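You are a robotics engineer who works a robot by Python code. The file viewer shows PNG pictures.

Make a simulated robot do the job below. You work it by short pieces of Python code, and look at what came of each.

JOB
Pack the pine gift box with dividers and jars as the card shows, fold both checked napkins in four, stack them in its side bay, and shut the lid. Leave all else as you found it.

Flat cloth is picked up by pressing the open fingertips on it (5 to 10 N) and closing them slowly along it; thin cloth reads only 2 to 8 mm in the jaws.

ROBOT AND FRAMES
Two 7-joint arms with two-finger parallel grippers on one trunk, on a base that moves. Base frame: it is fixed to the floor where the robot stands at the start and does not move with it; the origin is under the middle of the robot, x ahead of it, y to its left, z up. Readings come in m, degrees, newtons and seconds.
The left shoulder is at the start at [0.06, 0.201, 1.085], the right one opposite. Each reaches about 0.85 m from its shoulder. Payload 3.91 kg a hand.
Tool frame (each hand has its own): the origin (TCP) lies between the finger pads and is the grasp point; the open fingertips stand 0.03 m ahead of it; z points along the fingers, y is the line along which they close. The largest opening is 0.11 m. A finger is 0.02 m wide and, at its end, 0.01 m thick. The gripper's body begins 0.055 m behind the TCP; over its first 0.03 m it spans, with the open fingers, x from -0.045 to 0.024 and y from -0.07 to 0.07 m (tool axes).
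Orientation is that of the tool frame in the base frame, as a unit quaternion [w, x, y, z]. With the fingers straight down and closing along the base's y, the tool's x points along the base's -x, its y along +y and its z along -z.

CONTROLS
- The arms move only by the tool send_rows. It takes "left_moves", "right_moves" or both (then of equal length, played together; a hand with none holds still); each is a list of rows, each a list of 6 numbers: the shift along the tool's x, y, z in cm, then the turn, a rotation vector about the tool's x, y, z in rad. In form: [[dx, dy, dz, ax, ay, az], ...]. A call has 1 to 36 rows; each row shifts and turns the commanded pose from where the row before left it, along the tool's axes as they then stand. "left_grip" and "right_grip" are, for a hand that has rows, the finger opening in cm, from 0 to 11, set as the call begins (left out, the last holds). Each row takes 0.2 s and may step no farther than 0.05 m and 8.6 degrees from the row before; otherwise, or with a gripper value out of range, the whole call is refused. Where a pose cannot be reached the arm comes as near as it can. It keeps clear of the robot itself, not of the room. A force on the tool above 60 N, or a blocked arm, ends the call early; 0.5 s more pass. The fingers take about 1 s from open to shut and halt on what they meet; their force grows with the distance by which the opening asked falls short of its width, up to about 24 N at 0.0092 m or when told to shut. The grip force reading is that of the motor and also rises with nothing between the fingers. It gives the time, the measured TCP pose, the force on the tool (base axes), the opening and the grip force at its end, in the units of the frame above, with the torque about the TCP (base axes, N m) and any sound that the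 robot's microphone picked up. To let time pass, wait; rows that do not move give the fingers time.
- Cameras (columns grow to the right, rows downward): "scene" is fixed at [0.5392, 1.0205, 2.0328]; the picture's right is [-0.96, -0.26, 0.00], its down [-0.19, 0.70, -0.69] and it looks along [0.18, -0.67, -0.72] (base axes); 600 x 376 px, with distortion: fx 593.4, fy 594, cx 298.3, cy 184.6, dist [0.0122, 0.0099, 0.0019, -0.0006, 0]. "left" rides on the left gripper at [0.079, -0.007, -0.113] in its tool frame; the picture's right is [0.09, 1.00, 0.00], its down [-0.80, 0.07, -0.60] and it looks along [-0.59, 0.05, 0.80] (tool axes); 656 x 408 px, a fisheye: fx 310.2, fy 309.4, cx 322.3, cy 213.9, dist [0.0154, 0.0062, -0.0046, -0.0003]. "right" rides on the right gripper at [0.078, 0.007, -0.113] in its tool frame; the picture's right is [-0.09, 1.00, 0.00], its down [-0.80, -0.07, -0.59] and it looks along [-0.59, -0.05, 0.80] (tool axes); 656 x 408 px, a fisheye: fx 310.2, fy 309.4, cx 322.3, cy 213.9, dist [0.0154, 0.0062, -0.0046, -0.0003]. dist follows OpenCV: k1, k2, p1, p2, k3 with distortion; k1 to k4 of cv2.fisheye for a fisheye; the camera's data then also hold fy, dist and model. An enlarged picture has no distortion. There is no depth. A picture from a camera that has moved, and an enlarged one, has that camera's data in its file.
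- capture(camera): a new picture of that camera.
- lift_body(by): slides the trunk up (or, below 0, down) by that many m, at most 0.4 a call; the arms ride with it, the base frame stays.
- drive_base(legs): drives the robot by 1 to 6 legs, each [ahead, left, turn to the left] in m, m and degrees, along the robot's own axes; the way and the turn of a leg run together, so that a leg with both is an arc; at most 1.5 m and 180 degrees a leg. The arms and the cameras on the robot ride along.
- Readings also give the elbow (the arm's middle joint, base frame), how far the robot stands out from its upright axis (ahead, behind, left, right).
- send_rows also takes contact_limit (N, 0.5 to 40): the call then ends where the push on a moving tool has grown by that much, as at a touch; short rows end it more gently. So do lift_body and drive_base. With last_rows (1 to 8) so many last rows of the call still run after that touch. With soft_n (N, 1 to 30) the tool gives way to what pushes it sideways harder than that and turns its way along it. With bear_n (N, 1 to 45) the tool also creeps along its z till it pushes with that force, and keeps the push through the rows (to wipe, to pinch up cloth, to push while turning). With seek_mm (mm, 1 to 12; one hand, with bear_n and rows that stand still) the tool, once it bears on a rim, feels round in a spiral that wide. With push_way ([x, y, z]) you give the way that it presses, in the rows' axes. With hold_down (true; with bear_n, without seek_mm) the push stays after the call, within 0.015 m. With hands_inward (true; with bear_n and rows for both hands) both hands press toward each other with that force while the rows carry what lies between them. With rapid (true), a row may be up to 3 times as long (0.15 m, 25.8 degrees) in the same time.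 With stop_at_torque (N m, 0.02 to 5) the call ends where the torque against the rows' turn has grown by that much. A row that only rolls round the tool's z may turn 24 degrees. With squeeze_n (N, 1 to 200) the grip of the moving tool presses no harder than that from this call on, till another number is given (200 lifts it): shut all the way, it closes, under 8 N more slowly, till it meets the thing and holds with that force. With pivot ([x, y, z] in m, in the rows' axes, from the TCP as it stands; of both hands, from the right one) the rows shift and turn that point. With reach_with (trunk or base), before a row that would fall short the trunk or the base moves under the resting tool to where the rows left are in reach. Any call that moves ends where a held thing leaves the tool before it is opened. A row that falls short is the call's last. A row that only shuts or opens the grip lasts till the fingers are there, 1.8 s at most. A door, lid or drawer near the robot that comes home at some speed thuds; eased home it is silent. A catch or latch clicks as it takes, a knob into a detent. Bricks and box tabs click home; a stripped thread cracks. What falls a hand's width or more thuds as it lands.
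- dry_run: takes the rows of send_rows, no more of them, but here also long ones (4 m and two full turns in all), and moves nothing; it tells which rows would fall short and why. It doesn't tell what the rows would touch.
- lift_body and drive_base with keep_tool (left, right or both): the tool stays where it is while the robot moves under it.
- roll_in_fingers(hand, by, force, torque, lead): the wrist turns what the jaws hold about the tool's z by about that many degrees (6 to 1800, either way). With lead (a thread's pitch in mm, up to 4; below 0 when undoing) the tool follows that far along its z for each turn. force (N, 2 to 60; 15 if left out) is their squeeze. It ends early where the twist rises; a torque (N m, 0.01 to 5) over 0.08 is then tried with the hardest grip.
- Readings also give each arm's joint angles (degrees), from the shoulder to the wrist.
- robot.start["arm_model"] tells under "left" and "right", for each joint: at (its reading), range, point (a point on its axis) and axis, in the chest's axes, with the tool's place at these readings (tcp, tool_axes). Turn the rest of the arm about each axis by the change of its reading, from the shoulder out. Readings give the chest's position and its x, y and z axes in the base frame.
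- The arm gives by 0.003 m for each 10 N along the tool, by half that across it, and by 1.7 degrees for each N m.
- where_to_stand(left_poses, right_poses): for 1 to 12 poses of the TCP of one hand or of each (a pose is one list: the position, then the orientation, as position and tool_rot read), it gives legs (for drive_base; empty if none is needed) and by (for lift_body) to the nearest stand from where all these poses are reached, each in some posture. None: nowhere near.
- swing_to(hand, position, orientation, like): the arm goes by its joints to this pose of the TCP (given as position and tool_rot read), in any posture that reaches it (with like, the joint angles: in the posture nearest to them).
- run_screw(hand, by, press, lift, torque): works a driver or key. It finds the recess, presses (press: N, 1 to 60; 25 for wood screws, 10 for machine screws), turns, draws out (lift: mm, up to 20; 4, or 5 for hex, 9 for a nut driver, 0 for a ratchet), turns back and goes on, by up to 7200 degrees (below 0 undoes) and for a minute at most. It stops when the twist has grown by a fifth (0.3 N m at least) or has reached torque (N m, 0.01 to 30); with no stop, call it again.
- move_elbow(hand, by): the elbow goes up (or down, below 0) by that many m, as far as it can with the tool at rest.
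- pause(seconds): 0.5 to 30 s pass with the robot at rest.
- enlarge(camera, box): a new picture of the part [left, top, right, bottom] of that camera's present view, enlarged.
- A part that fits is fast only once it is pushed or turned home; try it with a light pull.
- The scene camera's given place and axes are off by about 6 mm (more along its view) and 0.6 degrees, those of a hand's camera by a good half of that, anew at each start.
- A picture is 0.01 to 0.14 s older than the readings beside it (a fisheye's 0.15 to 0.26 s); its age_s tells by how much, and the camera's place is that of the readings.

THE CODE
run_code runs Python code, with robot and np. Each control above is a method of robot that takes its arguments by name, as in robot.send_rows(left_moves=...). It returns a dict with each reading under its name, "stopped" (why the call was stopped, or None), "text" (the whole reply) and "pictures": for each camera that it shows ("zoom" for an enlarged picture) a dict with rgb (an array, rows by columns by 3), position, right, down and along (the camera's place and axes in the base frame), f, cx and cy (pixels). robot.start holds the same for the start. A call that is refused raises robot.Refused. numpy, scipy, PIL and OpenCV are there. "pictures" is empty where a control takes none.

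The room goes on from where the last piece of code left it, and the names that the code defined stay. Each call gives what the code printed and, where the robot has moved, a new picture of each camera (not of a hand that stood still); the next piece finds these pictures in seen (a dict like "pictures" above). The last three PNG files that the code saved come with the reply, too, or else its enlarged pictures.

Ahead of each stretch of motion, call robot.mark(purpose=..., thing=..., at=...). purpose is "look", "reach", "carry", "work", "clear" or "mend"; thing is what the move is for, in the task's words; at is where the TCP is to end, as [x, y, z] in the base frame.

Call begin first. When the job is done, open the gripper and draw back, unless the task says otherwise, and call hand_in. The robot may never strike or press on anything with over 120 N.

Request:
begin()

```text
The code runs in /workdir/runs/start0.
t: 0.0
left_position: [0.3892, 0.2176, 1.0413]
left_tool_rot: [-0.001, -0.001, 1.0, 0.0]
left_ft_force: [0.0, 0.0, 0.0]
left_ft_torque: [0.0, 0.0, 0.0]
left_gripper_width: 0.11
left_gripper_force: 0.1
left_joint angles: [-8.3, 12.1, -1.5, 111.7, -22.6, 60.8, 18.9]
left_elbow: [0.13, 0.305, 1.399]
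right_position: [0.3594, -0.113, 1.0398]
right_tool_rot: [-0.001, 0.0, 1.0, 0.0]
right_ft_force: [0.0, 0.0, 0.0]
right_ft_torque: [0.0, 0.0, 0.0]
right_gripper_width: 0.11
right_gripper_force: 0.1
right_joint angles: [-22.4, 16.0, 2.8, 115.1, -21.9, 59.7, 38.1]
right_elbow: [0.146, -0.28, 1.403]
trunk travel left (down, up): [-0.529, 0.061]
robot x, y, heading: [0.0009, -0.0028, 0.1]
stands out: [0.44, 0.29, 0.37, 0.35]
chest position: [0.0015, 0.0003, 1.0852]
chest axes: [[1.0, 0.0, -0.0014], [0.0, 1.0, -0.0002], [0.0014, 0.0002, 1.0]]
at 0 s; pictures: scene, right, left
```

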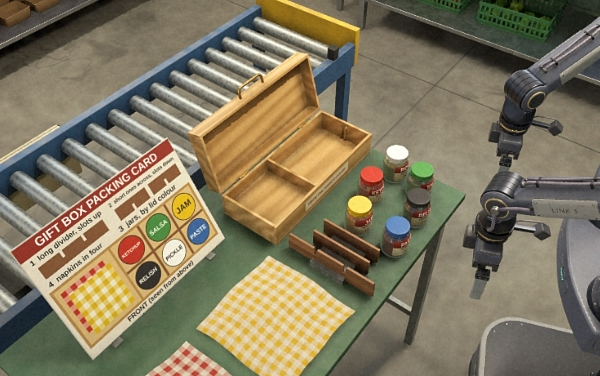

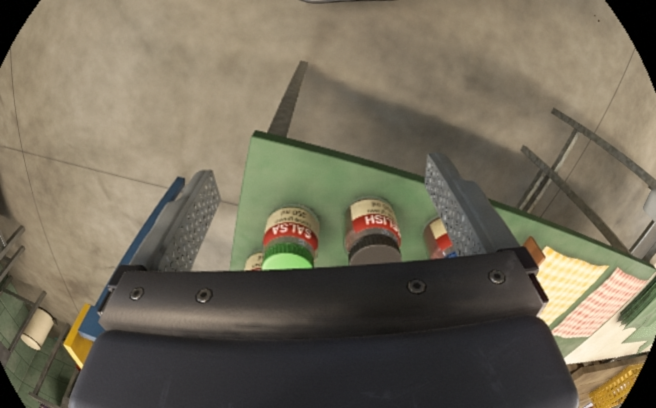

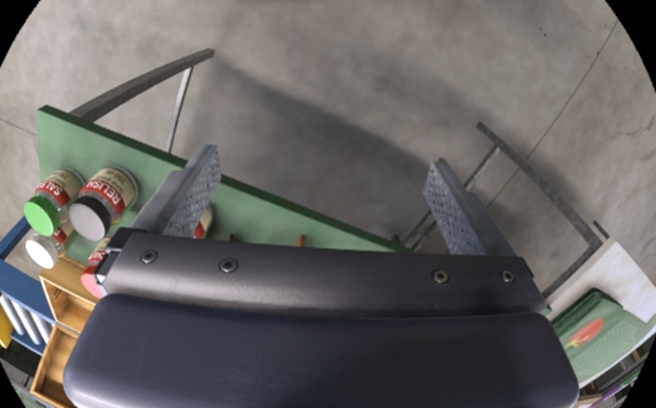

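```python
print(robot.start.keys())
for k,v in robot.start['pictures'].items():
    print(k,{a:(b if a!='rgb' else b.shape) for a,b in v.items()})
print(robot.start['arm_model'])
r=robot.enlarge(camera='scene',box=[0,130,240,370])
print(r['text'])
print({a:(b if a!='rgb' else b.shape) for a,b in r['pictures']['zoom'].items()})
r=robot.enlarge(camera='scene',box=[180,45,390,255])
r=robot.enlarge(camera='scene',box=[275,135,455,315])
```

```text
dict_keys(['stopped', 'text', 't', 'left_position', 'left_tool_rot', 'left_ft_force', 'left_ft_torque', 'left_gripper_width', 'left_gripper_force', 'left_joint angles', 'left_elbow', 'right_position', 'right_tool_rot', 'right_ft_force', 'right_ft_torque', 'right_gripper_width', 'right_gripper_force', 'right_joint angles', 'right_elbow', 'trunk travel left (down, up)', 'robot x, y, heading', 'stands out', 'chest position', 'chest axes', 'pictures', 'arm_model'])
scene {'position': array([0.5392, 1.0205, 2.0328]), 'right': array([-0.9645, -0.2639,  0.    ]), 'down': array([-0.1907,  0.6969, -0.6913]), 'along': array([ 0.1825, -0.6668, -0.7226]), 'f': 593.4, 'cx': 298.3, 'cy': 184.6, 'fy': 594.0, 'dist': array([ 0.0122,  0.0099,  0.0019, -0.0006,  0.    ]), 'model': 'radial', 'age_s': 0.082, 'rgb': (376, 600, 3)}
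right {'position': array([ 0.2817, -0.1068,  1.1514]), 'right': array([ 8.830e-02,  9.961e-01, -7.000e-04]), 'down': array([ 0.8019, -0.0707,  0.5934]), 'along': array([ 0.591, -0.053, -0.805]), 'f': 310.2, 'cx': 322.3, 'cy': 213.9, 'fy': 309.4, 'dist': array([ 0.0154,  0.0062, -0.0046, -0.0003]), 'model': 'fisheye', 'age_s': 0.232, 'rgb': (408, 656, 3)}
left {'position': array([0.3099, 0.2108, 1.1542]), 'right': array([-8.88e-02,  9.96e-01, -5.00e-04]), 'down': array([0.8013, 0.0718, 0.5939]), 'along': array([ 0.5916,  0.0523, -0.8045]), 'f': 310.2, 'cx': 322.3, 'cy': 213.9, 'fy': 309.4, 'dist': array([ 0.0154,  0.0062, -0.0046, -0.0003]), 'model': 'fisheye', 'age_s': 0.202, 'rgb': (408, 656, 3)}
{'left': {'at': [-8.33, 12.07, -1.46, 111.65, -22.62, 60.76, 18.88], 'range': [[-129.0, 129.0], [-84.0, 118.0], [-147.0, 147.0], [2.0, 152.0], [-164.0, 164.0], [-115.0, 115.0], [-172.0, 172.0]], 'point': [[0.0587, 0.146, -0.1508], [0.0585, 0.2012, 0.0003], [0.0793, 0.2323, 0.0946], [0.128, 0.3048, 0.3145], [0.2105, 0.2767, 0.2658], [0.3859, 0.217, 0.1625], [0.3861, 0.2171, 0.0925]], 'axis': [[-0.0013, 0.3427, 0.9395], [0.1453, 0.9295, -0.3389], [-0.2056, -0.3067, -0.9294], [0.1206, 0.9344, -0.3351], [-0.8268, 0.2814, 0.4871], [0.3227, 0.9465, 0.001], [-0.0018, -0.0004, 1.0]], 'slides': [False, False, False, False, False, False, False], 'tcp': [0.3863, 0.2171, -0.0425], 'tool_axes': [[-1.0, -0.001, -0.0018], [-0.001, 1.0, 0.0004], [0.0018, 0.0004, -1.0]]}, 'right': {'at': [-22.42, 15.98, 2.75, 115.07, -21.94, 59.73, 38.1], 'range': [[-129.0, 129.0], [-84.0, 118.0], [-147.0, 147.0], [2.0, 152.0], [-164.0, 164.0], [-115.0, 115.0], [-172.0, 172.0]], 'point': [[0.0587, -0.1464, -0.1509], [0.0585, -0.2016, 0.0003], [0.0841, -0.2251, 0.0955], [0.144, -0.2798, 0.3178], [0.212, -0.2266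, 0.2675], [0.3563, -0.1136, 0.1608], [0.3564, -0.1135, 0.0908]], 'axis': [[0.0013, 0.3431, -0.9393], [-0.3819, 0.8683, 0.3166], [0.2531, -0.2312, 0.9394], [-0.4241, 0.8462, 0.3226], [0.6804, 0.5328, -0.5032], [-0.6168, 0.7872, -0.0004], [0.0011, 0.0004, -1.0]], 'slides': [False, False, False, False, False, False, False], 'tcp': [0.3565, -0.1135, -0.0442], 'tool_axes': [[-1.0, 0.0003, -0.0011], [0.0003, 1.0, 0.0004], [0.0011, 0.0004, -1.0]]}}
1.57 times; it has an f, cx and cy of its own
{'position': array([0.5392, 1.0205, 2.0328]), 'right': array([-0.9645, -0.2639,  0.    ]), 'down': array([-0.1907,  0.6969, -0.6913]), 'along': array([ 0.1825, -0.6668, -0.7226]), 'f': 934.1, 'cx': 482.4, 'cy': 85.8, 'age_s': 0.082, 'rgb': (377, 600, 3)}
at 0 s; pictures: 002_zoom.png, 003_zoom.png, 004_zoom.png
```

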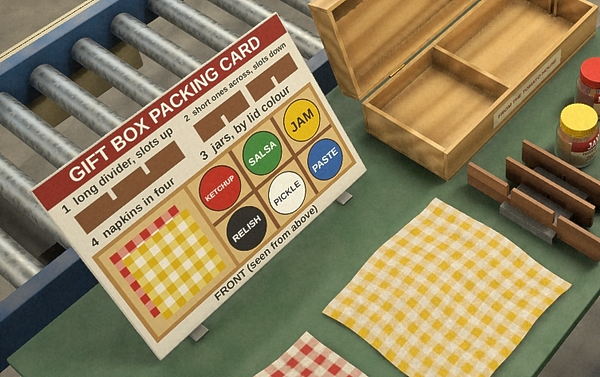

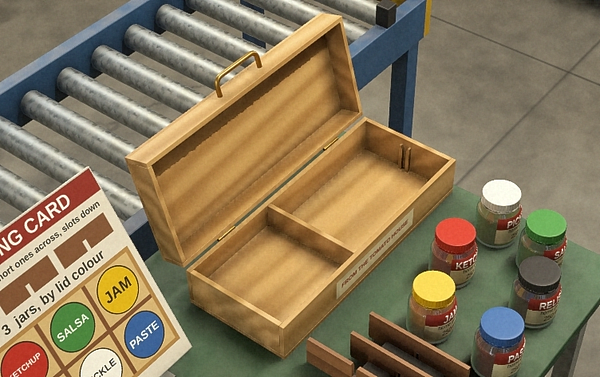

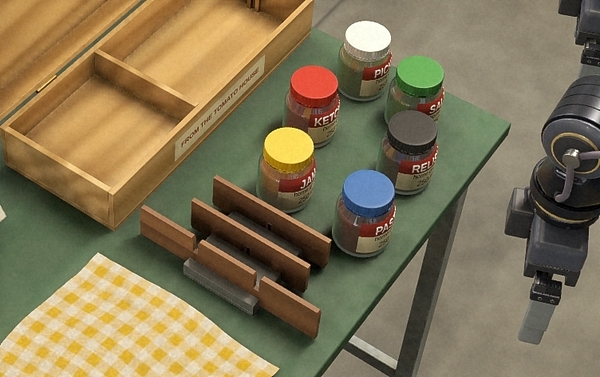

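```python
import cv2, os
from PIL import Image
def zoom(cam,box):
    return robot.enlarge(camera=cam,box=box)['pictures']['zoom']
def mosaic(cam,box,scale=5,tile=(100,62)):
    # compose an undistorted high-res picture of the scene
    l,t,r,b=box
    base=robot.capture(camera=cam)['pictures'][cam]
    f=base['f']*scale
    cx=(base['cx']-l)*scale; cy=(base['cy']-t)*scale
    W=int((r-l)*scale);H=int((b-t)*scale)
    out=np.zeros((H,W,3),np.uint8)
    R0=np.array([base['right'],base['down'],base['along']])
    K0=np.array([[f,0,cx],[0,f,cy],[0,0,1]])
    tw,th=600/scale,376/scale
    xs=np.arange(l,r,tw*0.9); ys=np.arange(t,b,th*0.9)
    for y in ys:
        for x in xs:
            x0=min(x,600-tw);y0=min(y,376-th)
            z=zoom(cam,[int(x0),int(y0),int(x0+tw),int(y0+th)])
            R=np.array([z['right'],z['down'],z['along']])
            K=np.array([[z['f'],0,z['cx']],[0,z['f'],z['cy']],[0,0,1]])
            Hm=K0@R0@R.T@np.linalg.inv(K)
            w=cv2.warpPerspective(z['rgb'],Hm,(W,H),flags=cv2.INTER_LINEAR)
            m=cv2.warpPerspective(np.full(z['rgb'].shape[:2],255,np.uint8),Hm,(W,H),flags=cv2.INTER_LINEAR)==255
            out[m]=w[m]
    return dict(rgb=out,position=base['position'],right=base['right'],down=base['down'],along=base['along'],f=f,cx=cx,cy=cy)
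def save(p,name):
    Image.fromarray(p['rgb'] if isinstance(p,dict) else p).save(name)
import time
t0=time.time()
M1=mosaic('scene',[180,45,390,255],5)
M2=mosaic('scene',[275,135,475,315],5)
M3=mosaic('scene',[5,130,235,370],4)
save(M1,'m1.png');save(M2,'m2.png');save(M3,'m3.png')
print(time.time()-t0)
```

```text
8.477506637573242
at 0 s; pictures: m1.png, m2.png, m3.png
```

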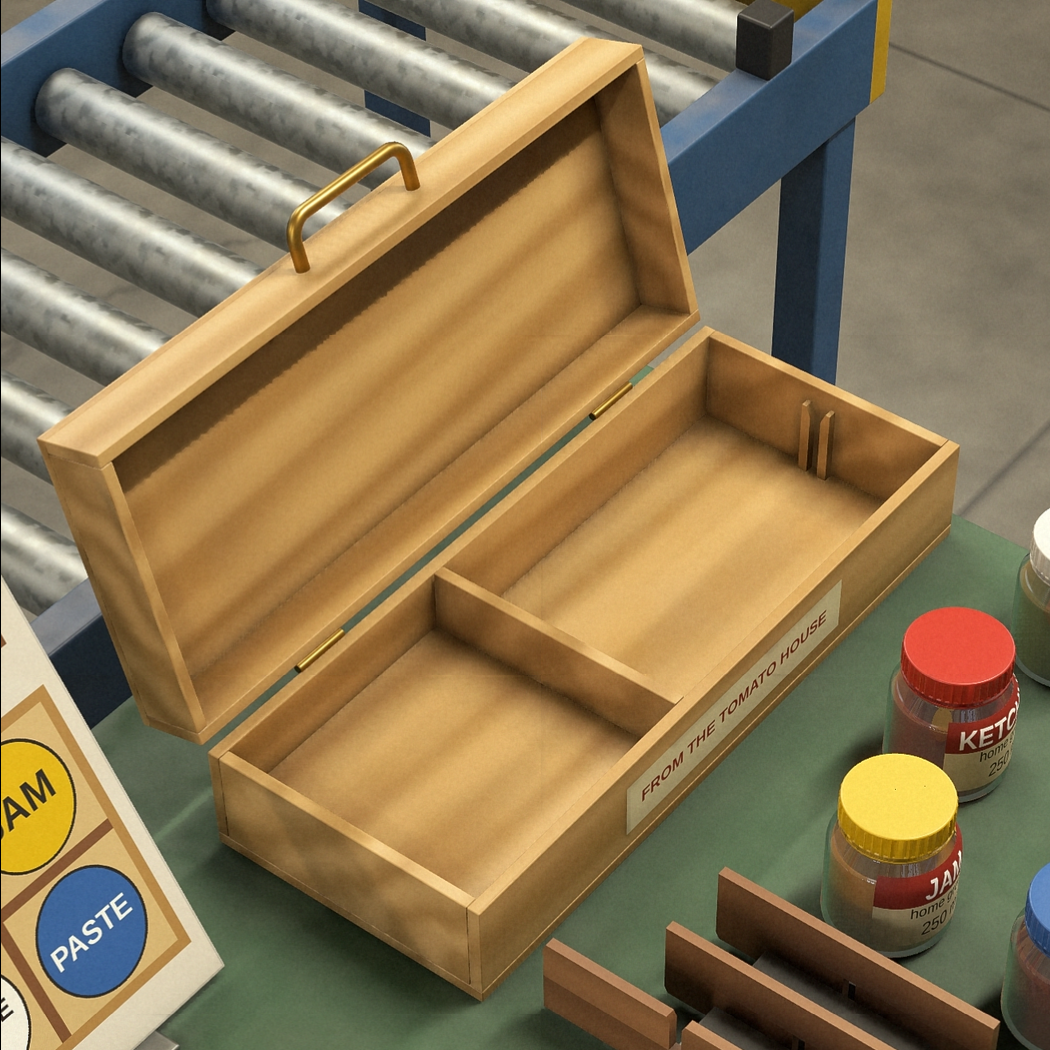

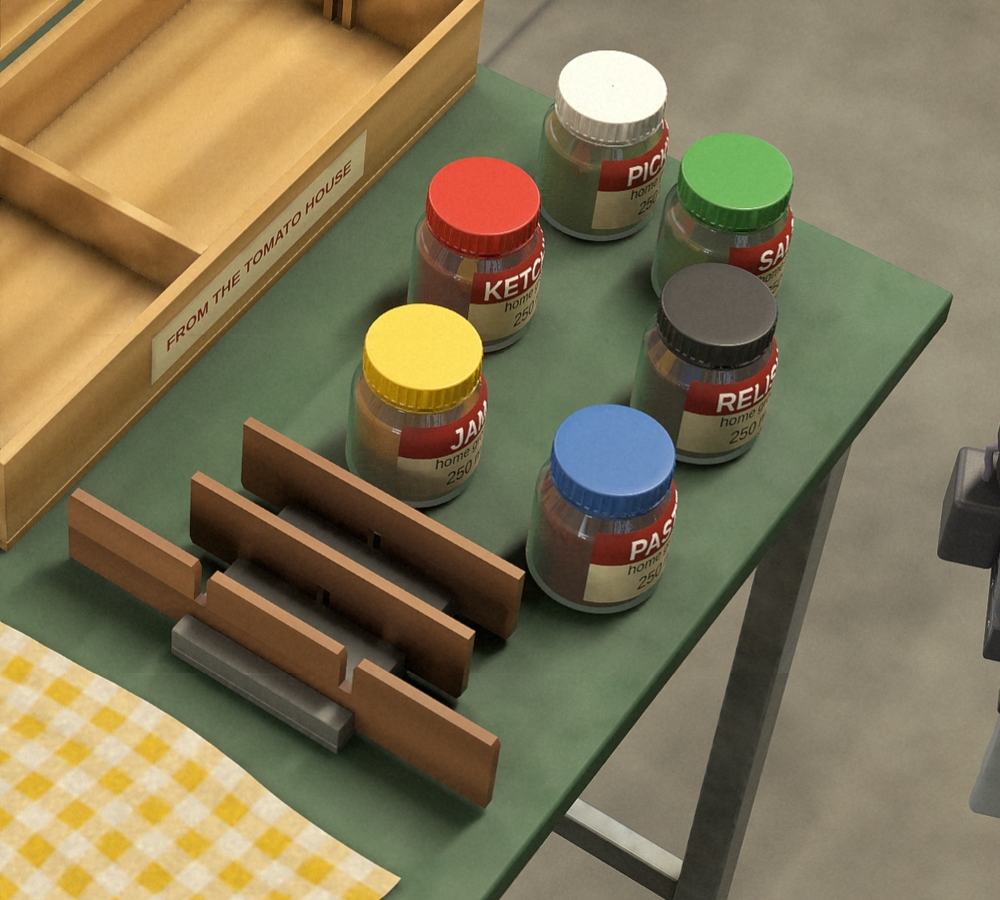

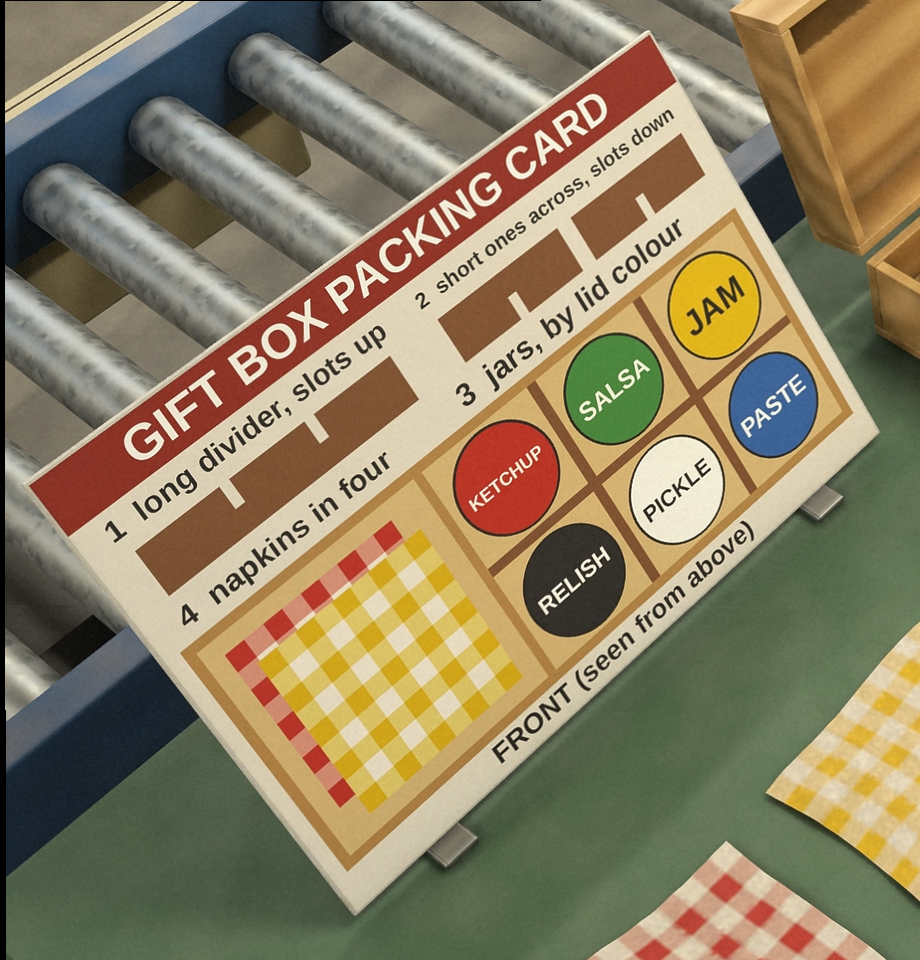

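```python
def ray(p,u,v):
    fy=p.get('fy',p['f'])
    if p.get('model')=='fisheye':
        K=np.array([[p['f'],0,p['cx']],[0,fy,p['cy']],[0,0,1.]])
        xd=(u-p['cx'])/p['f'];yd=(v-p['cy'])/fy
        td=np.hypot(xd,yd);th=td;k=p['dist']
        for i in range(20):
            th=td/(1+k[0]*th**2+k[1]*th**4+k[2]*th**6+k[3]*th**8)
        s=np.sin(th)/max(td,1e-9)
        d=np.array([xd*s,yd*s,np.cos(th)])
    elif p.get('model')=='radial':
        K=np.array([[p['f'],0,p['cx']],[0,fy,p['cy']],[0,0,1.]])
        q=cv2.undistortPoints(np.array([[[u,v]]],float),K,np.array(p['dist']))[0,0]
        d=np.array([q[0],q[1],1])
    else:
        d=np.array([(u-p['cx'])/p['f'],(v-p['cy'])/fy,1])
    d=d[0]*np.array(p['right'])+d[1]*np.array(p['down'])+d[2]*np.array(p['along'])
    return np.array(p['position']),d/np.linalg.norm(d)
def proj(p,X):
    X=np.atleast_2d(np.array(X,float))-p['position']
    c=np.stack([X@p['right'],X@p['down'],X@p['along']],1)
    fy=p.get('fy',p['f'])
    if p.get('model')=='fisheye':
        r=np.hypot(c[:,0],c[:,1]);th=np.arctan2(r,c[:,2]);k=p['dist']
        td=th*(1+k[0]*th**2+k[1]*th**4+k[2]*th**6+k[3]*th**8)
        s=td/np.maximum(r,1e-9)
        return np.stack([p['cx']+p['f']*c[:,0]*s,p['cy']+fy*c[:,1]*s],1)
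    x=c[:,0]/c[:,2];y=c[:,1]/c[:,2]
    if p.get('model')=='radial':
        k1,k2,p1,p2,k3=p['dist'];r2=x*x+y*y;g=1+k1*r2+k2*r2**2+k3*r2**3
        x,y=x*g+2*p1*x*y+p2*(r2+2*x*x),y*g+p1*(r2+2*y*y)+2*p2*x*y
    return np.stack([p['cx']+p['f']*x,p['cy']+fy*y],1)
def onz(p,u,v,z):
    o,d=ray(p,u,v);return o+d*(z-o[2])/d[2]
def tri(obs):
    A=np.zeros((3,3));b=np.zeros(3);rs=[]
    for p,u,v in obs:
        o,d=ray(p,u,v);P=np.eye(3)-np.outer(d,d);A+=P;b+=P@o;rs.append((o,P))
    X=np.linalg.solve(A,b)
    return X,[round(float(np.linalg.norm(P@(X-o))),4) for o,P in rs]
np.set_printoptions(precision=4,suppress=True,linewidth=150)
S0=robot.start['pictures']
ZR=zoom('right',[225,110,465,280]); save(ZR,'zr.png')
ZL=zoom('left',[10,90,220,300]); save(ZL,'zl.png')
ZR2=zoom('right',[500,220,656,370]); save(ZR2,'zr2.png')
print({a:(b if a!='rgb' else b.shape) for a,b in ZR.items()})
print(tri([(M2,951,295),(S0['right'],254,130),(S0['left'],39,108)]))
```

```text
{'position': array([ 0.2817, -0.1068,  1.1514]), 'right': array([ 0.0883,  0.9961, -0.0007]), 'down': array([ 0.8019, -0.0707,  0.5934]), 'along': array([ 0.591, -0.053, -0.805]), 'f': 771.6, 'cx': 259.4, 'cy': 382.6, 'age_s': 0.232, 'rgb': (656, 656, 3)}
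(array([ 0.3964, -0.1905,  0.8204]), [0.0096, 0.0055, 0.0074])
at 0 s; pictures: zr.png, zl.png, zr2.png
```

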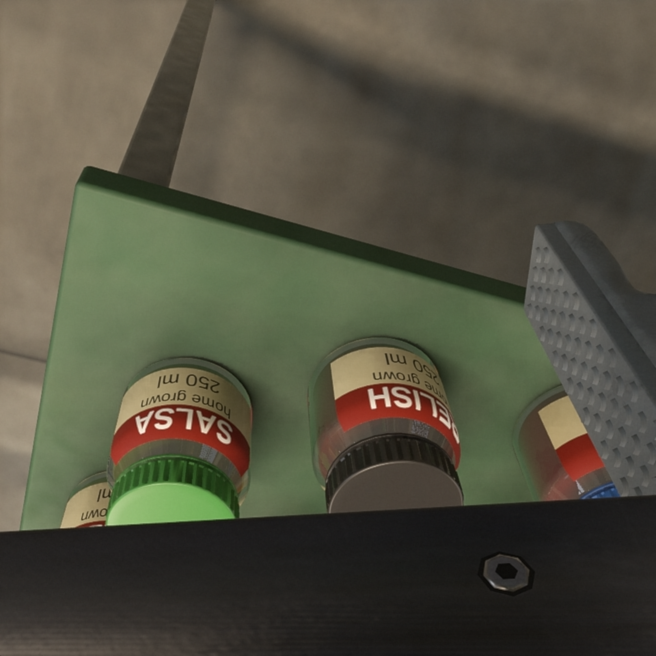

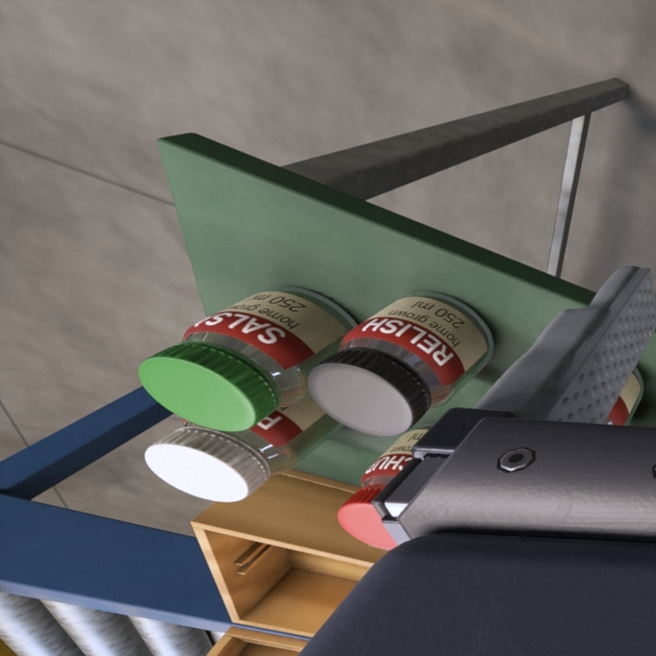

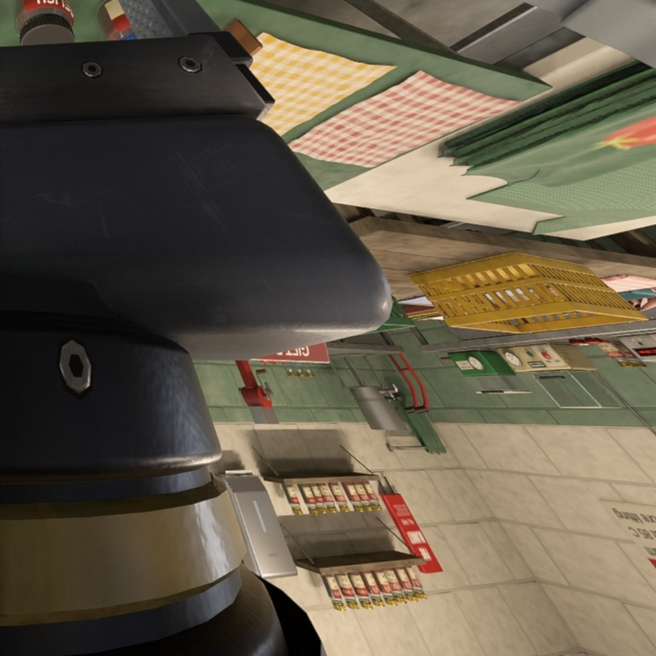

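```python
print('table corner',tri([(M2,951,295),(ZR,78,182),(ZL,158,140)]), tri([(ZR,78,182),(ZL,158,140)]))
print('green',tri([(M2,736,170),(ZL,196,395)]))
print('white',tri([(M2,611,87),(ZL,197,472)]))
print('black',tri([(M2,719,302),(ZL,360,398)]))
print('box FR top',tri([(M1,959,445),(ZL,192,522)]))
print('box BR top',tri([(M1,708,326),(ZL,234,624)]))
print('yellow nap',tri([(S0['scene'],355,311),(ZR2,262,33)]))
```

```text
table corner (array([ 0.3987, -0.1908,  0.8244]), [0.0128, 0.0091, 0.0063]) (array([ 0.4081, -0.201 ,  0.8149]), [0.0005, 0.0005])
green (array([ 0.5177, -0.1397,  0.9277]), [0.0008, 0.0008])
white (array([ 0.5916, -0.19  ,  0.9234]), [0.0013, 0.0013])
black (array([ 0.5138, -0.0468,  0.9246]), [0.0004, 0.0004])
box FR top (array([ 0.6745, -0.2644,  0.906 ]), [0.0026, 0.0026])
box BR top (array([ 0.8381, -0.3287,  0.9068]), [0.0031, 0.0031])
yellow nap (array([0.6172, 0.2566, 0.823 ]), [0.0102, 0.0102])
at 0 s; pictures: none, as the robot has not moved
```

```python
zt=0.825
def vert(p,top,bot,zb):
    B=onz(p,*bot,zb);o,d=ray(p,*top)
    t=((B[:2]-o[:2])@d[:2])/(d[:2]@d[:2]);T=o+t*d
    return B,T
print('FL',vert(M1,(481,914),(482,1001),zt))
print('FR',vert(M1,(959,445),(951,533),zt))
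print('BL',vert(M1,(209,755),(220,840),zt))
zb=0.897
P={n:onz(M1,*uv,zb) for n,uv in dict(FL=(481,914),FR=(959,445),BR=(708,326),BL=(209,755),pB=(444,568),pF=(683,699),pB2=(435,575),pF2=(675,706),iFL=(472,897),iFR=(940,446),iBR=(708,336),iBL=(230,751)).items()}
for n in P: print(n,P[n])
def ang(a,b): d=b-a; return np.degrees(np.arctan2(d[1],d[0])),np.linalg.norm(d)
print(ang(P['FR'],P['FL']),ang(P['BR'],P['BL']),ang(P['FR'],P['BR']),ang(P['FL'],P['BL']))
for n,uv in dict(white=(611,87),green=(736,170),red=(484,195),black=(719,302),yellow=(423,346),blue=(614,447)).items():
    print(n,onz(M2,*uv,0.925))
print('lid dia',np.linalg.norm(onz(M2,363,346,.925)-onz(M2,483,346,.925)),'jar dia',np.linalg.norm(onz(M2,527,550,.85)-onz(M2,676,530,.85)))
print('long',vert(M2,(495,745),(487,808),zt+.003),vert(M2,(69,496),(70,556),zt+.003))
zd=.875
for n,a,b in [('long',(73,492),(498,741)),('s1',(194,476),(472,633)),('s2',(247,421),(521,575))]:
    A=onz(M2,*a,zd);B=onz(M2,*b,zd);print(n,A,B,(A+B)/2,ang(B,A))
Sc=S0['scene']
for uv in [(269,255),(355,311),(196,329),(186,341)]: print(onz(Sc,*uv,zt))
print('table edge',onz(M2,951,295,zt),onz(M2,480,897,zt),onz(M2,480,65,zt))
print('card',onz(M3,355,915,zt+.01),onz(M3,878,432,zt+.01))
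```

```text
FL (array([0.8416, 0.1284, 0.825 ]), array([0.8403, 0.1279, 0.8948]))
FR (array([ 0.6738, -0.2815,  0.825 ]), array([ 0.6752, -0.2814,  0.8943]))
BL (array([1.0093, 0.0609, 0.825 ]), array([1.009 , 0.0607, 0.8925]))
FL [0.8398 0.1296 0.897 ]
FR [ 0.6749 -0.2783  0.897 ]
BR [ 0.8402 -0.345   0.897 ]
BL [1.0071 0.0645 0.897 ]
pB [ 0.931 -0.102  0.897]
pF [ 0.7791 -0.0397  0.897 ]
pB2 [ 0.9341 -0.0954  0.897 ]
pF2 [ 0.782  -0.0336  0.897 ]
iFL [0.8472 0.1203 0.897 ]
iFR [ 0.6853 -0.2746  0.897 ]
iBR [ 0.838  -0.3358  0.897 ]
iBL [0.9976 0.0589 0.897 ]
(np.float64(67.99775613563743), np.float64(0.44002916794474334)) (np.float64(67.82343748643845), np.float64(0.44222283976773535)) (np.float64(-21.966759391977988), np.float64(0.17825031117245108)) (np.float64(-21.26787907285061), np.float64(0.1796104616702579))
white [ 0.5911 -0.19    0.925 ]
green [ 0.5174 -0.1436  0.925 ]
red [ 0.6428 -0.0899  0.925 ]
black [ 0.5138 -0.0459  0.925 ]
yellow [0.653  0.0233 0.925 ]
blue [0.5507 0.0635 0.925 ]
lid dia 0.06010285611060841 jar dia 0.07762118052639291
long (array([0.576, 0.218, 0.828]), array([0.577 , 0.2181, 0.8803])) (array([0.8089, 0.1252, 0.828 ]), array([0.8088, 0.1252, 0.8766]))
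long [0.808  0.1209 0.875 ] [0.5762 0.2118 0.875 ] [0.6921 0.1664 0.875 ] (np.float64(-21.420197636895484), np.float64(0.2489447315702589))
s1 [0.7521 0.0949 0.875 ] [0.5993 0.1539 0.875 ] [0.6757 0.1244 0.875 ] (np.float64(-21.11528411127245), np.float64(0.16377599484999794))
s2 [0.7349 0.0526 0.875 ] [0.5827 0.1132 0.875 ] [0.6588 0.0829 0.875 ] (np.float64(-21.699513663623822), np.float64(0.16385224297513798))
[0.8507 0.1628 0.825 ]
[0.6086 0.2648 0.825 ]
[0.9491 0.4065 0.825 ]
[0.9593 0.4405 0.825 ]
table edge [ 0.3881 -0.1814  0.825 ] [0.5705 0.2649 0.825 ] [ 0.6744 -0.2977  0.825 ]
card [1.1333 0.5399 0.835 ] [0.9746 0.1486 0.835 ]
at 0 s; pictures: none, as the robot has not moved
```

```python
M4=mosaic('scene',[380,150,600,376],4); save(M4,'m4.png')
ZL2=zoom('left',[130,0,600,330]); save(ZL2,'zl2.png')
ZR3=zoom('right',[200,0,656,290]); save(ZR3,'zr3.png')
TH=np.radians(-21.8)
U=np.array([np.cos(TH),np.sin(TH),0]);V=np.array([-np.sin(TH),np.cos(TH),0]);Z=np.array([0,0,1.])
RT=np.stack([U,V,Z],1)
def T(X): return np.array(X)@RT      # base -> table frame
def B(x): return np.array(x)@RT.T    # table -> base
print('leg foot',T(tri([(S0['right'],303,62),(S0['left'],213,51)])[0]),T(onz(S0['right'],303,62,0)),T(onz(Sc,409,343,0)))
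print('leg2',T(onz(S0['left'],480,124,0)),T(onz(S0['right'],553,110,0)),T(onz(S0['right'],523,148,0)),T(onz(S0['left'],395,237,0)))
for z in (0.2,0.3): print('base',onz(Sc,470,365,z),onz(Sc,487,325,z),onz(Sc,520,318,z),onz(S0['right'],310,2,z))
def onplane(p,u,v,n,c):
    o,d=ray(p,u,v);return o+d*(c-o@n)/(d@n)
vL=T(P['FL'])[1];vR=T(P['FR'])[1]
for n in P: print(n,T(P[n]))
print('lid',[T(onplane(M1,*uv,V,vL)) for uv in [(100,464),(38,440),(203,743),(146,724)]],T(onplane(M1,642,46,V,vR)),T(onplane(M1,699,316,V,vR)))
```

```text
leg foot [ 0.4936 -0.0128 -0.0448] [ 0.4831 -0.0131  0.    ] [0.4641 0.003  0.    ]
leg2 [0.2522 1.0723 0.    ] [0.2614 1.0712 0.    ] [0.4893 1.0206 0.    ] [0.9335 1.0846 0.    ]
base [ 0.2373 -0.0265  0.2   ] [ 0.1906 -0.1935  0.2   ] [ 0.0806 -0.2527  0.2   ] [ 0.2363 -0.1383  0.2   ]
base [0.2538 0.0306 0.3   ] [ 0.2096 -0.1273  0.3   ] [ 0.1056 -0.1833  0.3   ] [ 0.2411 -0.1349  0.3   ]
FL [0.7316 0.4322 0.897 ]
FR [ 0.73   -0.0078  0.897 ]
BR [ 0.9083 -0.0083  0.897 ]
BL [0.9112 0.4339 0.897 ]
pB [0.9023 0.251  0.897 ]
pF [0.7381 0.2525 0.897 ]
pB2 [0.9027 0.2583 0.897 ]
pF2 [0.7385 0.2592 0.897 ]
iFL [0.742  0.4264 0.897 ]
iFR [ 0.7383 -0.0004  0.897 ]
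iBR [ 0.9028 -0.0006  0.897 ]
iBL [0.9044 0.4252 0.897 ]
lid [array([0.962 , 0.4322, 1.0707]), array([1.0052, 0.4322, 1.0633]), array([0.9163, 0.4322, 0.9014]), array([0.9585, 0.4322, 0.8887])] [ 0.96   -0.0078  1.0746] [ 0.9147 -0.0078  0.9019]
at 0 s; pictures: m4.png, zl2.png, zr3.png
```

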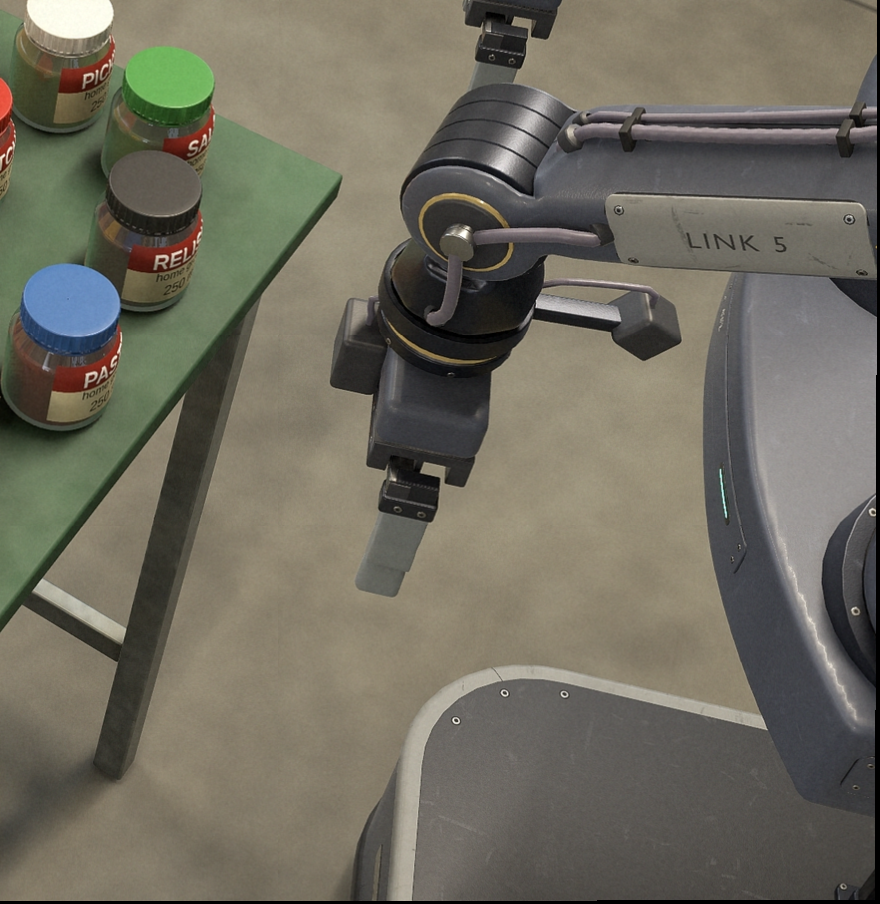

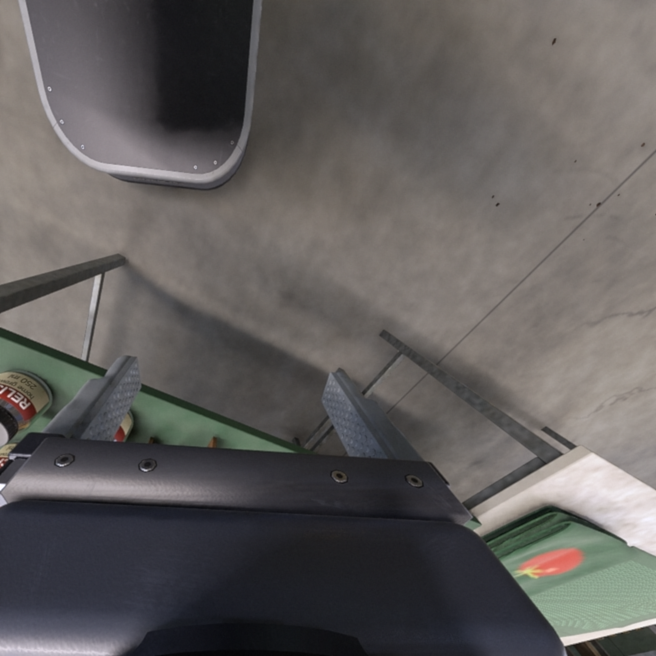

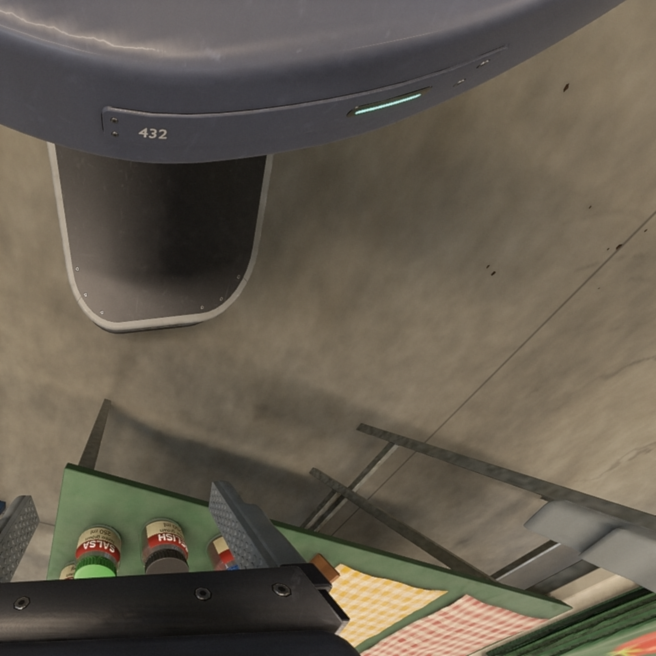

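```python
print('chest light',tri([(M4,725,495),(ZR3,388,105)]))
print('base screws',tri([(ZL2,195,167),(ZR3,202,307)]),tri([(ZL2,82,147),(ZR3,102,312),(M4,456,720)]))
from scipy.spatial.transform import Rotation as Rot
def q2R(q): return Rot.from_quat([q[1],q[2],q[3],q[0]]).as_matrix()
def R2q(R):
    q=Rot.from_matrix(R).as_quat();return [float(q[3]),float(q[0]),float(q[1]),float(q[2])]
R_DOWN=np.array([[-1,0,0],[0,1,0],[0,0,-1.]])
def Rz(a): return Rot.from_euler('z',a,degrees=True).as_matrix()
def Rdown(yaw=0,pitch=0,roll=0):
    # yaw in the table frame; pitch>0 leans the fingers away from the camera side (forward at yaw 0)
    return RT@Rz(yaw)@Rot.from_euler('y',-pitch,degrees=True).as_matrix()@Rot.from_euler('x',roll,degrees=True).as_matrix()@R_DOWN
def pose(x,R): return [float(a) for a in B(x)]+R2q(R)
rp=[pose([.862,.04,.93],Rdown()),pose([.862,.21,1.02],Rdown()),pose([.53,.06,.92],Rdown()),pose([.49,.26,.92],Rdown()),pose([.82,.125,.87],Rdown(90)),pose([.58,.41,.87],Rdown())]
r=robot.where_to_stand(right_poses=rp);print(r['text'])
r=robot.where_to_stand(right_poses=rp,left_poses=[pose([.82,.345,.85],Rdown()),pose([.58,.41,.87],Rdown())]);print(r['text'])
ZR4=zoom('right',[0,0,656,408]); save(ZR4,'zr4.png')
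M5=mosaic('scene',[480,150,600,376],4); save(M5,'m5.png')
```

```text
chest light (array([0.1646, 0.0686, 0.8706]), [0.0096, 0.0096])
base screws (array([0.2088, 0.1114, 0.2544]), [0.0002, 0.0002]) (array([ 0.1871, -0.1588,  0.2381]), [0.0103, 0.0065, 0.016])
legs: [[0.3, 0.225, 0.0]]
by: 0.0
legs: [[0.45, 0.15, 0.0], [0.0, 0.0, -15.0]]
by: -0.2
at 0 s; pictures: scene, zr4.png, m5.png
```

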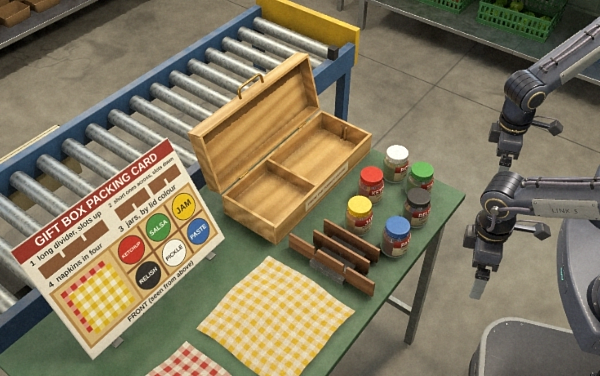

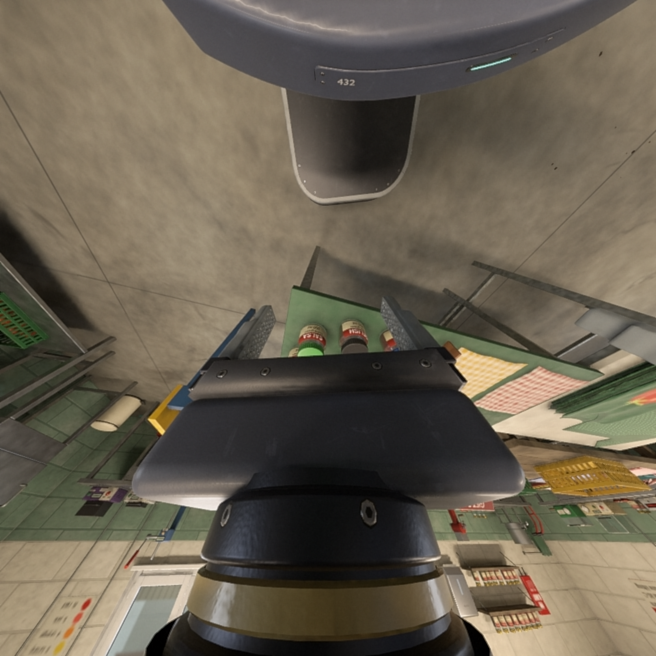

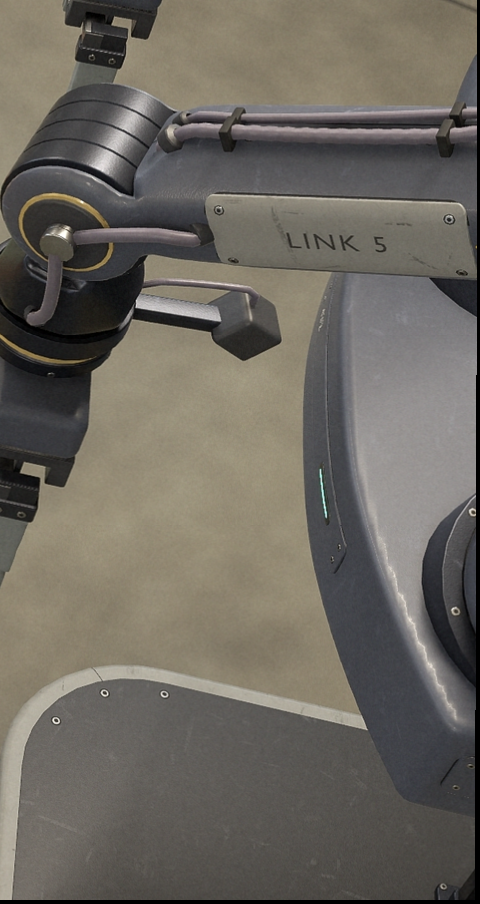

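```python
def toolpose(r,h): return np.array(r[h+'_position']),q2R(r[h+'_tool_rot'])
def draw(p,segs,img=None,col=(255,0,255),n=12):
    img=(p['rgb'].copy() if img is None else img)
    for a,b in segs:
        pts=proj(p,np.linspace(a,b,n))
        if np.abs(pts).max()>1e4: continue
        cv2.polylines(img,[np.round(pts*16).astype(np.int32)],False,col,1,cv2.LINE_AA,4)
    return img
def boxsegs(lo,hi,f=lambda x:x):
    c=[np.array([x,y,z]) for x in (lo[0],hi[0]) for y in (lo[1],hi[1]) for z in (lo[2],hi[2])]
    return [(f(c[i]),f(c[j])) for i in range(8) for j in range(i+1,8) if bin(i^j).count('1')==1]
def fingersegs(p,R,w):
    f=lambda x:p+R@x
    return boxsegs([-.01,w/2,-.02],[.01,w/2+.01,.03],f)+boxsegs([-.01,-w/2-.01,-.02],[.01,-w/2,.03],f)
st=robot.start
ims=[]
FZ={}
for h,boxes in (('right',[[140,160,250,270],[410,140,520,250]]),('left',[[135,135,245,245],[410,145,520,255]])):
    row=[]
    for i,b in enumerate(boxes):
        z=zoom(h,b);FZ[h,i]=z;row.append(draw(z,fingersegs(*toolpose(st,h),.11)))
    ims.append(np.hstack(row))
save(np.vstack(ims),'fing.png')
z1=zoom('scene',[455,245,515,305]);z2=zoom('scene',[480,130,540,190])
print(z1['rgb'].shape)
save(np.vstack([draw(z1,fingersegs(*toolpose(st,'left'),.11)),draw(z2,fingersegs(*toolpose(st,'right'),.11))]),'fs.png')
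```

```text
(377, 600, 3)
at 0 s; pictures: fing.png, fs.png
```

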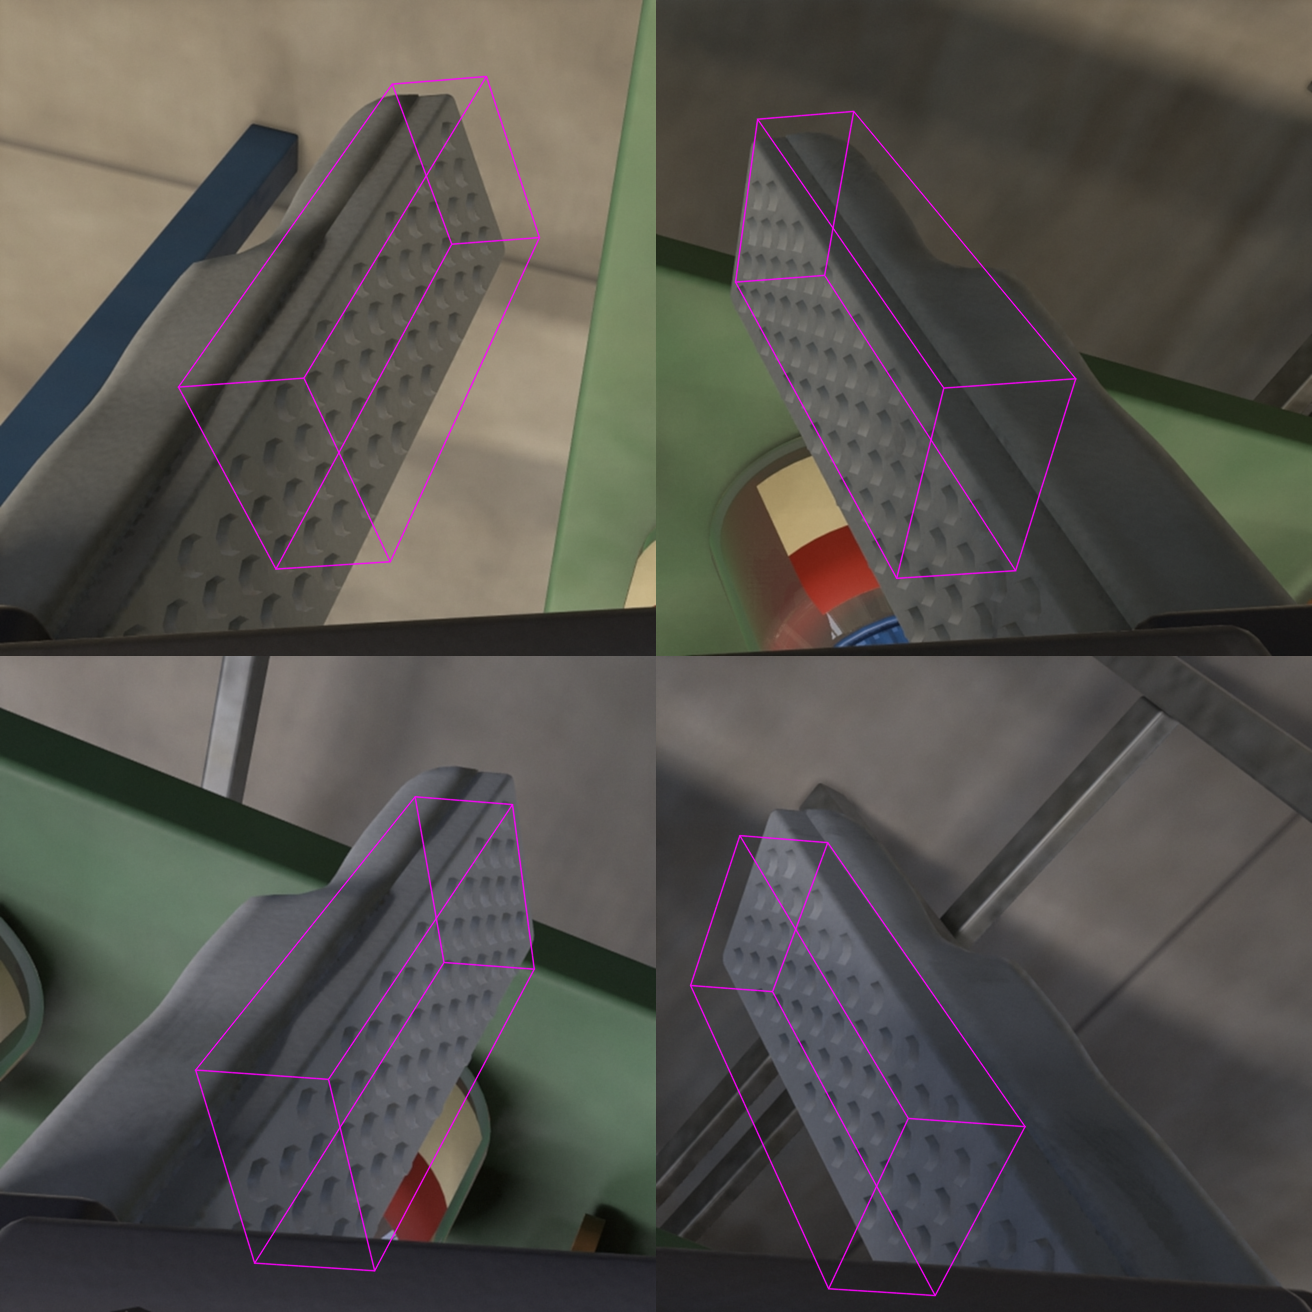

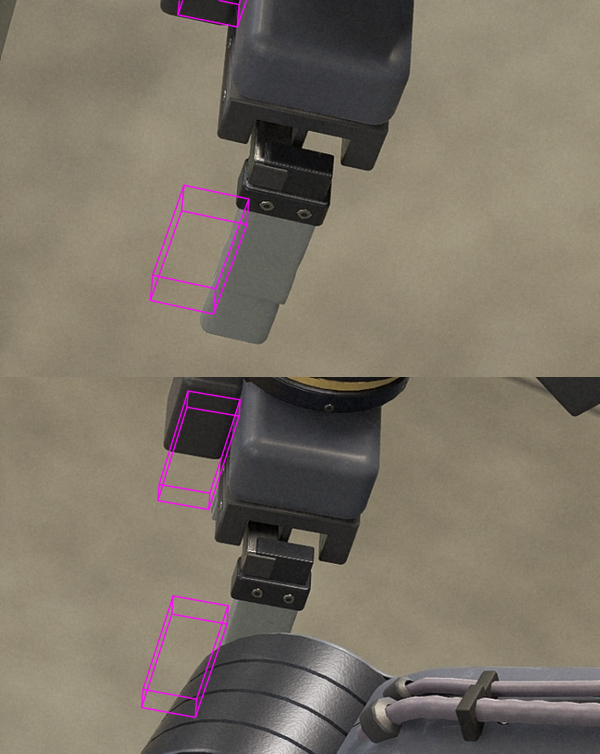

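```python
from scipy.optimize import least_squares
CAL={'scene':np.zeros(6),'left':np.zeros(6),'right':np.zeros(6)}
def tag(p,cam):
    p['cam']=cam;return p
for p in (M1,M2,M3,M4,M5,Sc,z1,z2): tag(p,'scene')
for p in (ZR,ZR2,ZR3,ZR4,S0['right'],FZ['right',0],FZ['right',1]): tag(p,'right')
for p in (ZL,ZL2,S0['left'],FZ['left',0],FZ['left',1]): tag(p,'left')
def cor(p,d=None):
    d=CAL[p['cam']] if d is None else d
    A=np.stack([p['right'],p['down'],p['along']],1)
    u_,s_,vt=np.linalg.svd(A);A=u_@vt
    A2=A@Rot.from_rotvec(d[3:]).as_matrix()
    q=dict(p);q['position']=np.array(p['position'])+A@d[:3];q['right'],q['down'],q['along']=A2.T
    return q
KN=[] # known points: (pic, X, u, v, sigma_m)
for h,obs in (('right',[(0,.01,-.055,453,94),(0,-.01,-.055,506,251),(1,.01,.055,99,136),(1,-.01,.055,74,292)]),('left',[(0,.01,-.055,512,118),(0,-.01,-.055,535,284),(1,.01,.055,117,153),(1,-.01,.055,66,306)])):
    p_,R_=toolpose(st,h)
    for i,x,y,u,v in obs: KN.append((FZ[h,i],p_+R_@[x,y,.03],u,v,.0005))
p_,R_=toolpose(st,'left')
KN+= [(z1,p_+R_@[-.01,.063,.029],200,329,.0015),(z1,p_+R_@[.01,.063,.029],265,343,.0015)]
LM={'tc':[(M2,951,295),(ZR,78,182),(ZL,158,140)],'green':[(M2,736,170),(ZL,196,395)],'white':[(M2,611,87),(ZL,197,472)],'black':[(M2,719,302),(ZL,360,398)],
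'FR':[(M1,959,445),(ZL,192,522)],'BR':[(M1,708,326),(ZL,234,624)],'ny':[(Sc,355,311),(ZR2,262,33)],'bs':[(ZL2,195,167),(ZR3,202,307)]}
def rres(p,X,u,v):
    o,d=ray(p,u,v);e=np.cross(d,p['down']);e/=np.linalg.norm(e);g=np.cross(d,e)
    return np.array([(X-o)@e,(X-o)@g])
def BA(LM,KN,sig={},verbose=True):
    names=list(LM);cams=['scene','left','right']
    x0=np.concatenate([CAL[c] for c in cams]+[tri([(cor(p),u,v) for p,u,v in LM[n]])[0] for n in names])
    pri=np.concatenate([[.005,.005,.01]+[np.radians(.5)]*3]+[[.003]*3+[np.radians(.3)]*3]*2)
    def f(x):
        cal={c:x[6*i:6*i+6] for i,c in enumerate(cams)};cache={}
        def C(p):
            if id(p) not in cache: cache[id(p)]=cor(p,cal[p['cam']])
            return cache[id(p)]
        r=[x[:18]/pri]
        for p,X,u,v,s in KN: r.append(rres(C(p),X,u,v)/s)
        for i,n in enumerate(names):
            X=x[18+3*i:21+3*i]
            for p,u,v in LM[n]:
                r.append(rres(C(p),X,u,v)/np.hypot(.0004,1.5*np.linalg.norm(X-p['position'])/p['f']))
        return np.concatenate(r)
    s=least_squares(f,x0,x_scale=.001,loss='soft_l1',f_scale=2)
    for i,c in enumerate(cams): CAL[c]=s.x[6*i:6*i+6]
    sd=np.sqrt(np.diag(np.linalg.inv(s.jac.T@s.jac)))
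    out={n:s.x[18+3*i:21+3*i] for i,n in enumerate(names)}
    if verbose:
        for c in cams: print(c,CAL[c][:3]*1000,np.degrees(CAL[c][3:]))
        for i,n in enumerate(names): print(n,T(out[n]),'sd',np.round(sd[18+3*i:21+3*i]*1000,1),'res',[round(1000*float(np.linalg.norm(rres(cor(p),out[n],u,v))),1) for p,u,v in LM[n]])
        print('known',[round(1000*float(np.linalg.norm(rres(cor(p),X,u,v))),1) for p,X,u,v,s_ in KN])
    return out
out=BA(LM,KN)
```

```text
scene [-1.6974 -3.7017 12.0501] [ 0.1193 -0.5221 -0.2978]
left [-1.0616  2.1667  4.7394] [-0.0277 -0.2864  0.0963]
right [ 1.6927 -2.5493  3.9936] [-0.18    0.0931 -0.0704]
tc [ 0.4524 -0.0317  0.817 ] sd [1.6 1.9 3.5] res [0.1, 0.4, 1.4]
green [0.5613 0.0435 0.9082] sd [2.1 4.1 3.9] res [0.1, 0.3]
white [0.6487 0.0269 0.9071] sd [2.5 4.4 4. ] res [0.1, 0.5]
black [0.5207 0.1328 0.9066] sd [1.8 3.1 3.3] res [0.4, 1.1]
FR [ 0.7547 -0.011   0.8911] sd [3.1 5.1 4.5] res [0.1, 0.5]
BR [ 0.931  -0.0066  0.8949] sd [4.2 5.9 5. ] res [0.1, 0.6]
ny [0.4864 0.4688 0.8226] sd [3.4 3.5 4.1] res [1.3, 0.8]
bs [0.1578 0.1814 0.2628] sd [ 5.2  4.6 25.2] res [0.8, 1.0]
known [0.5, 0.4, 0.6, 0.5, 0.2, 0.6, 0.3, 0.2, 0.7, 0.6]
at 0 s; pictures: none, as the robot has not moved
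```

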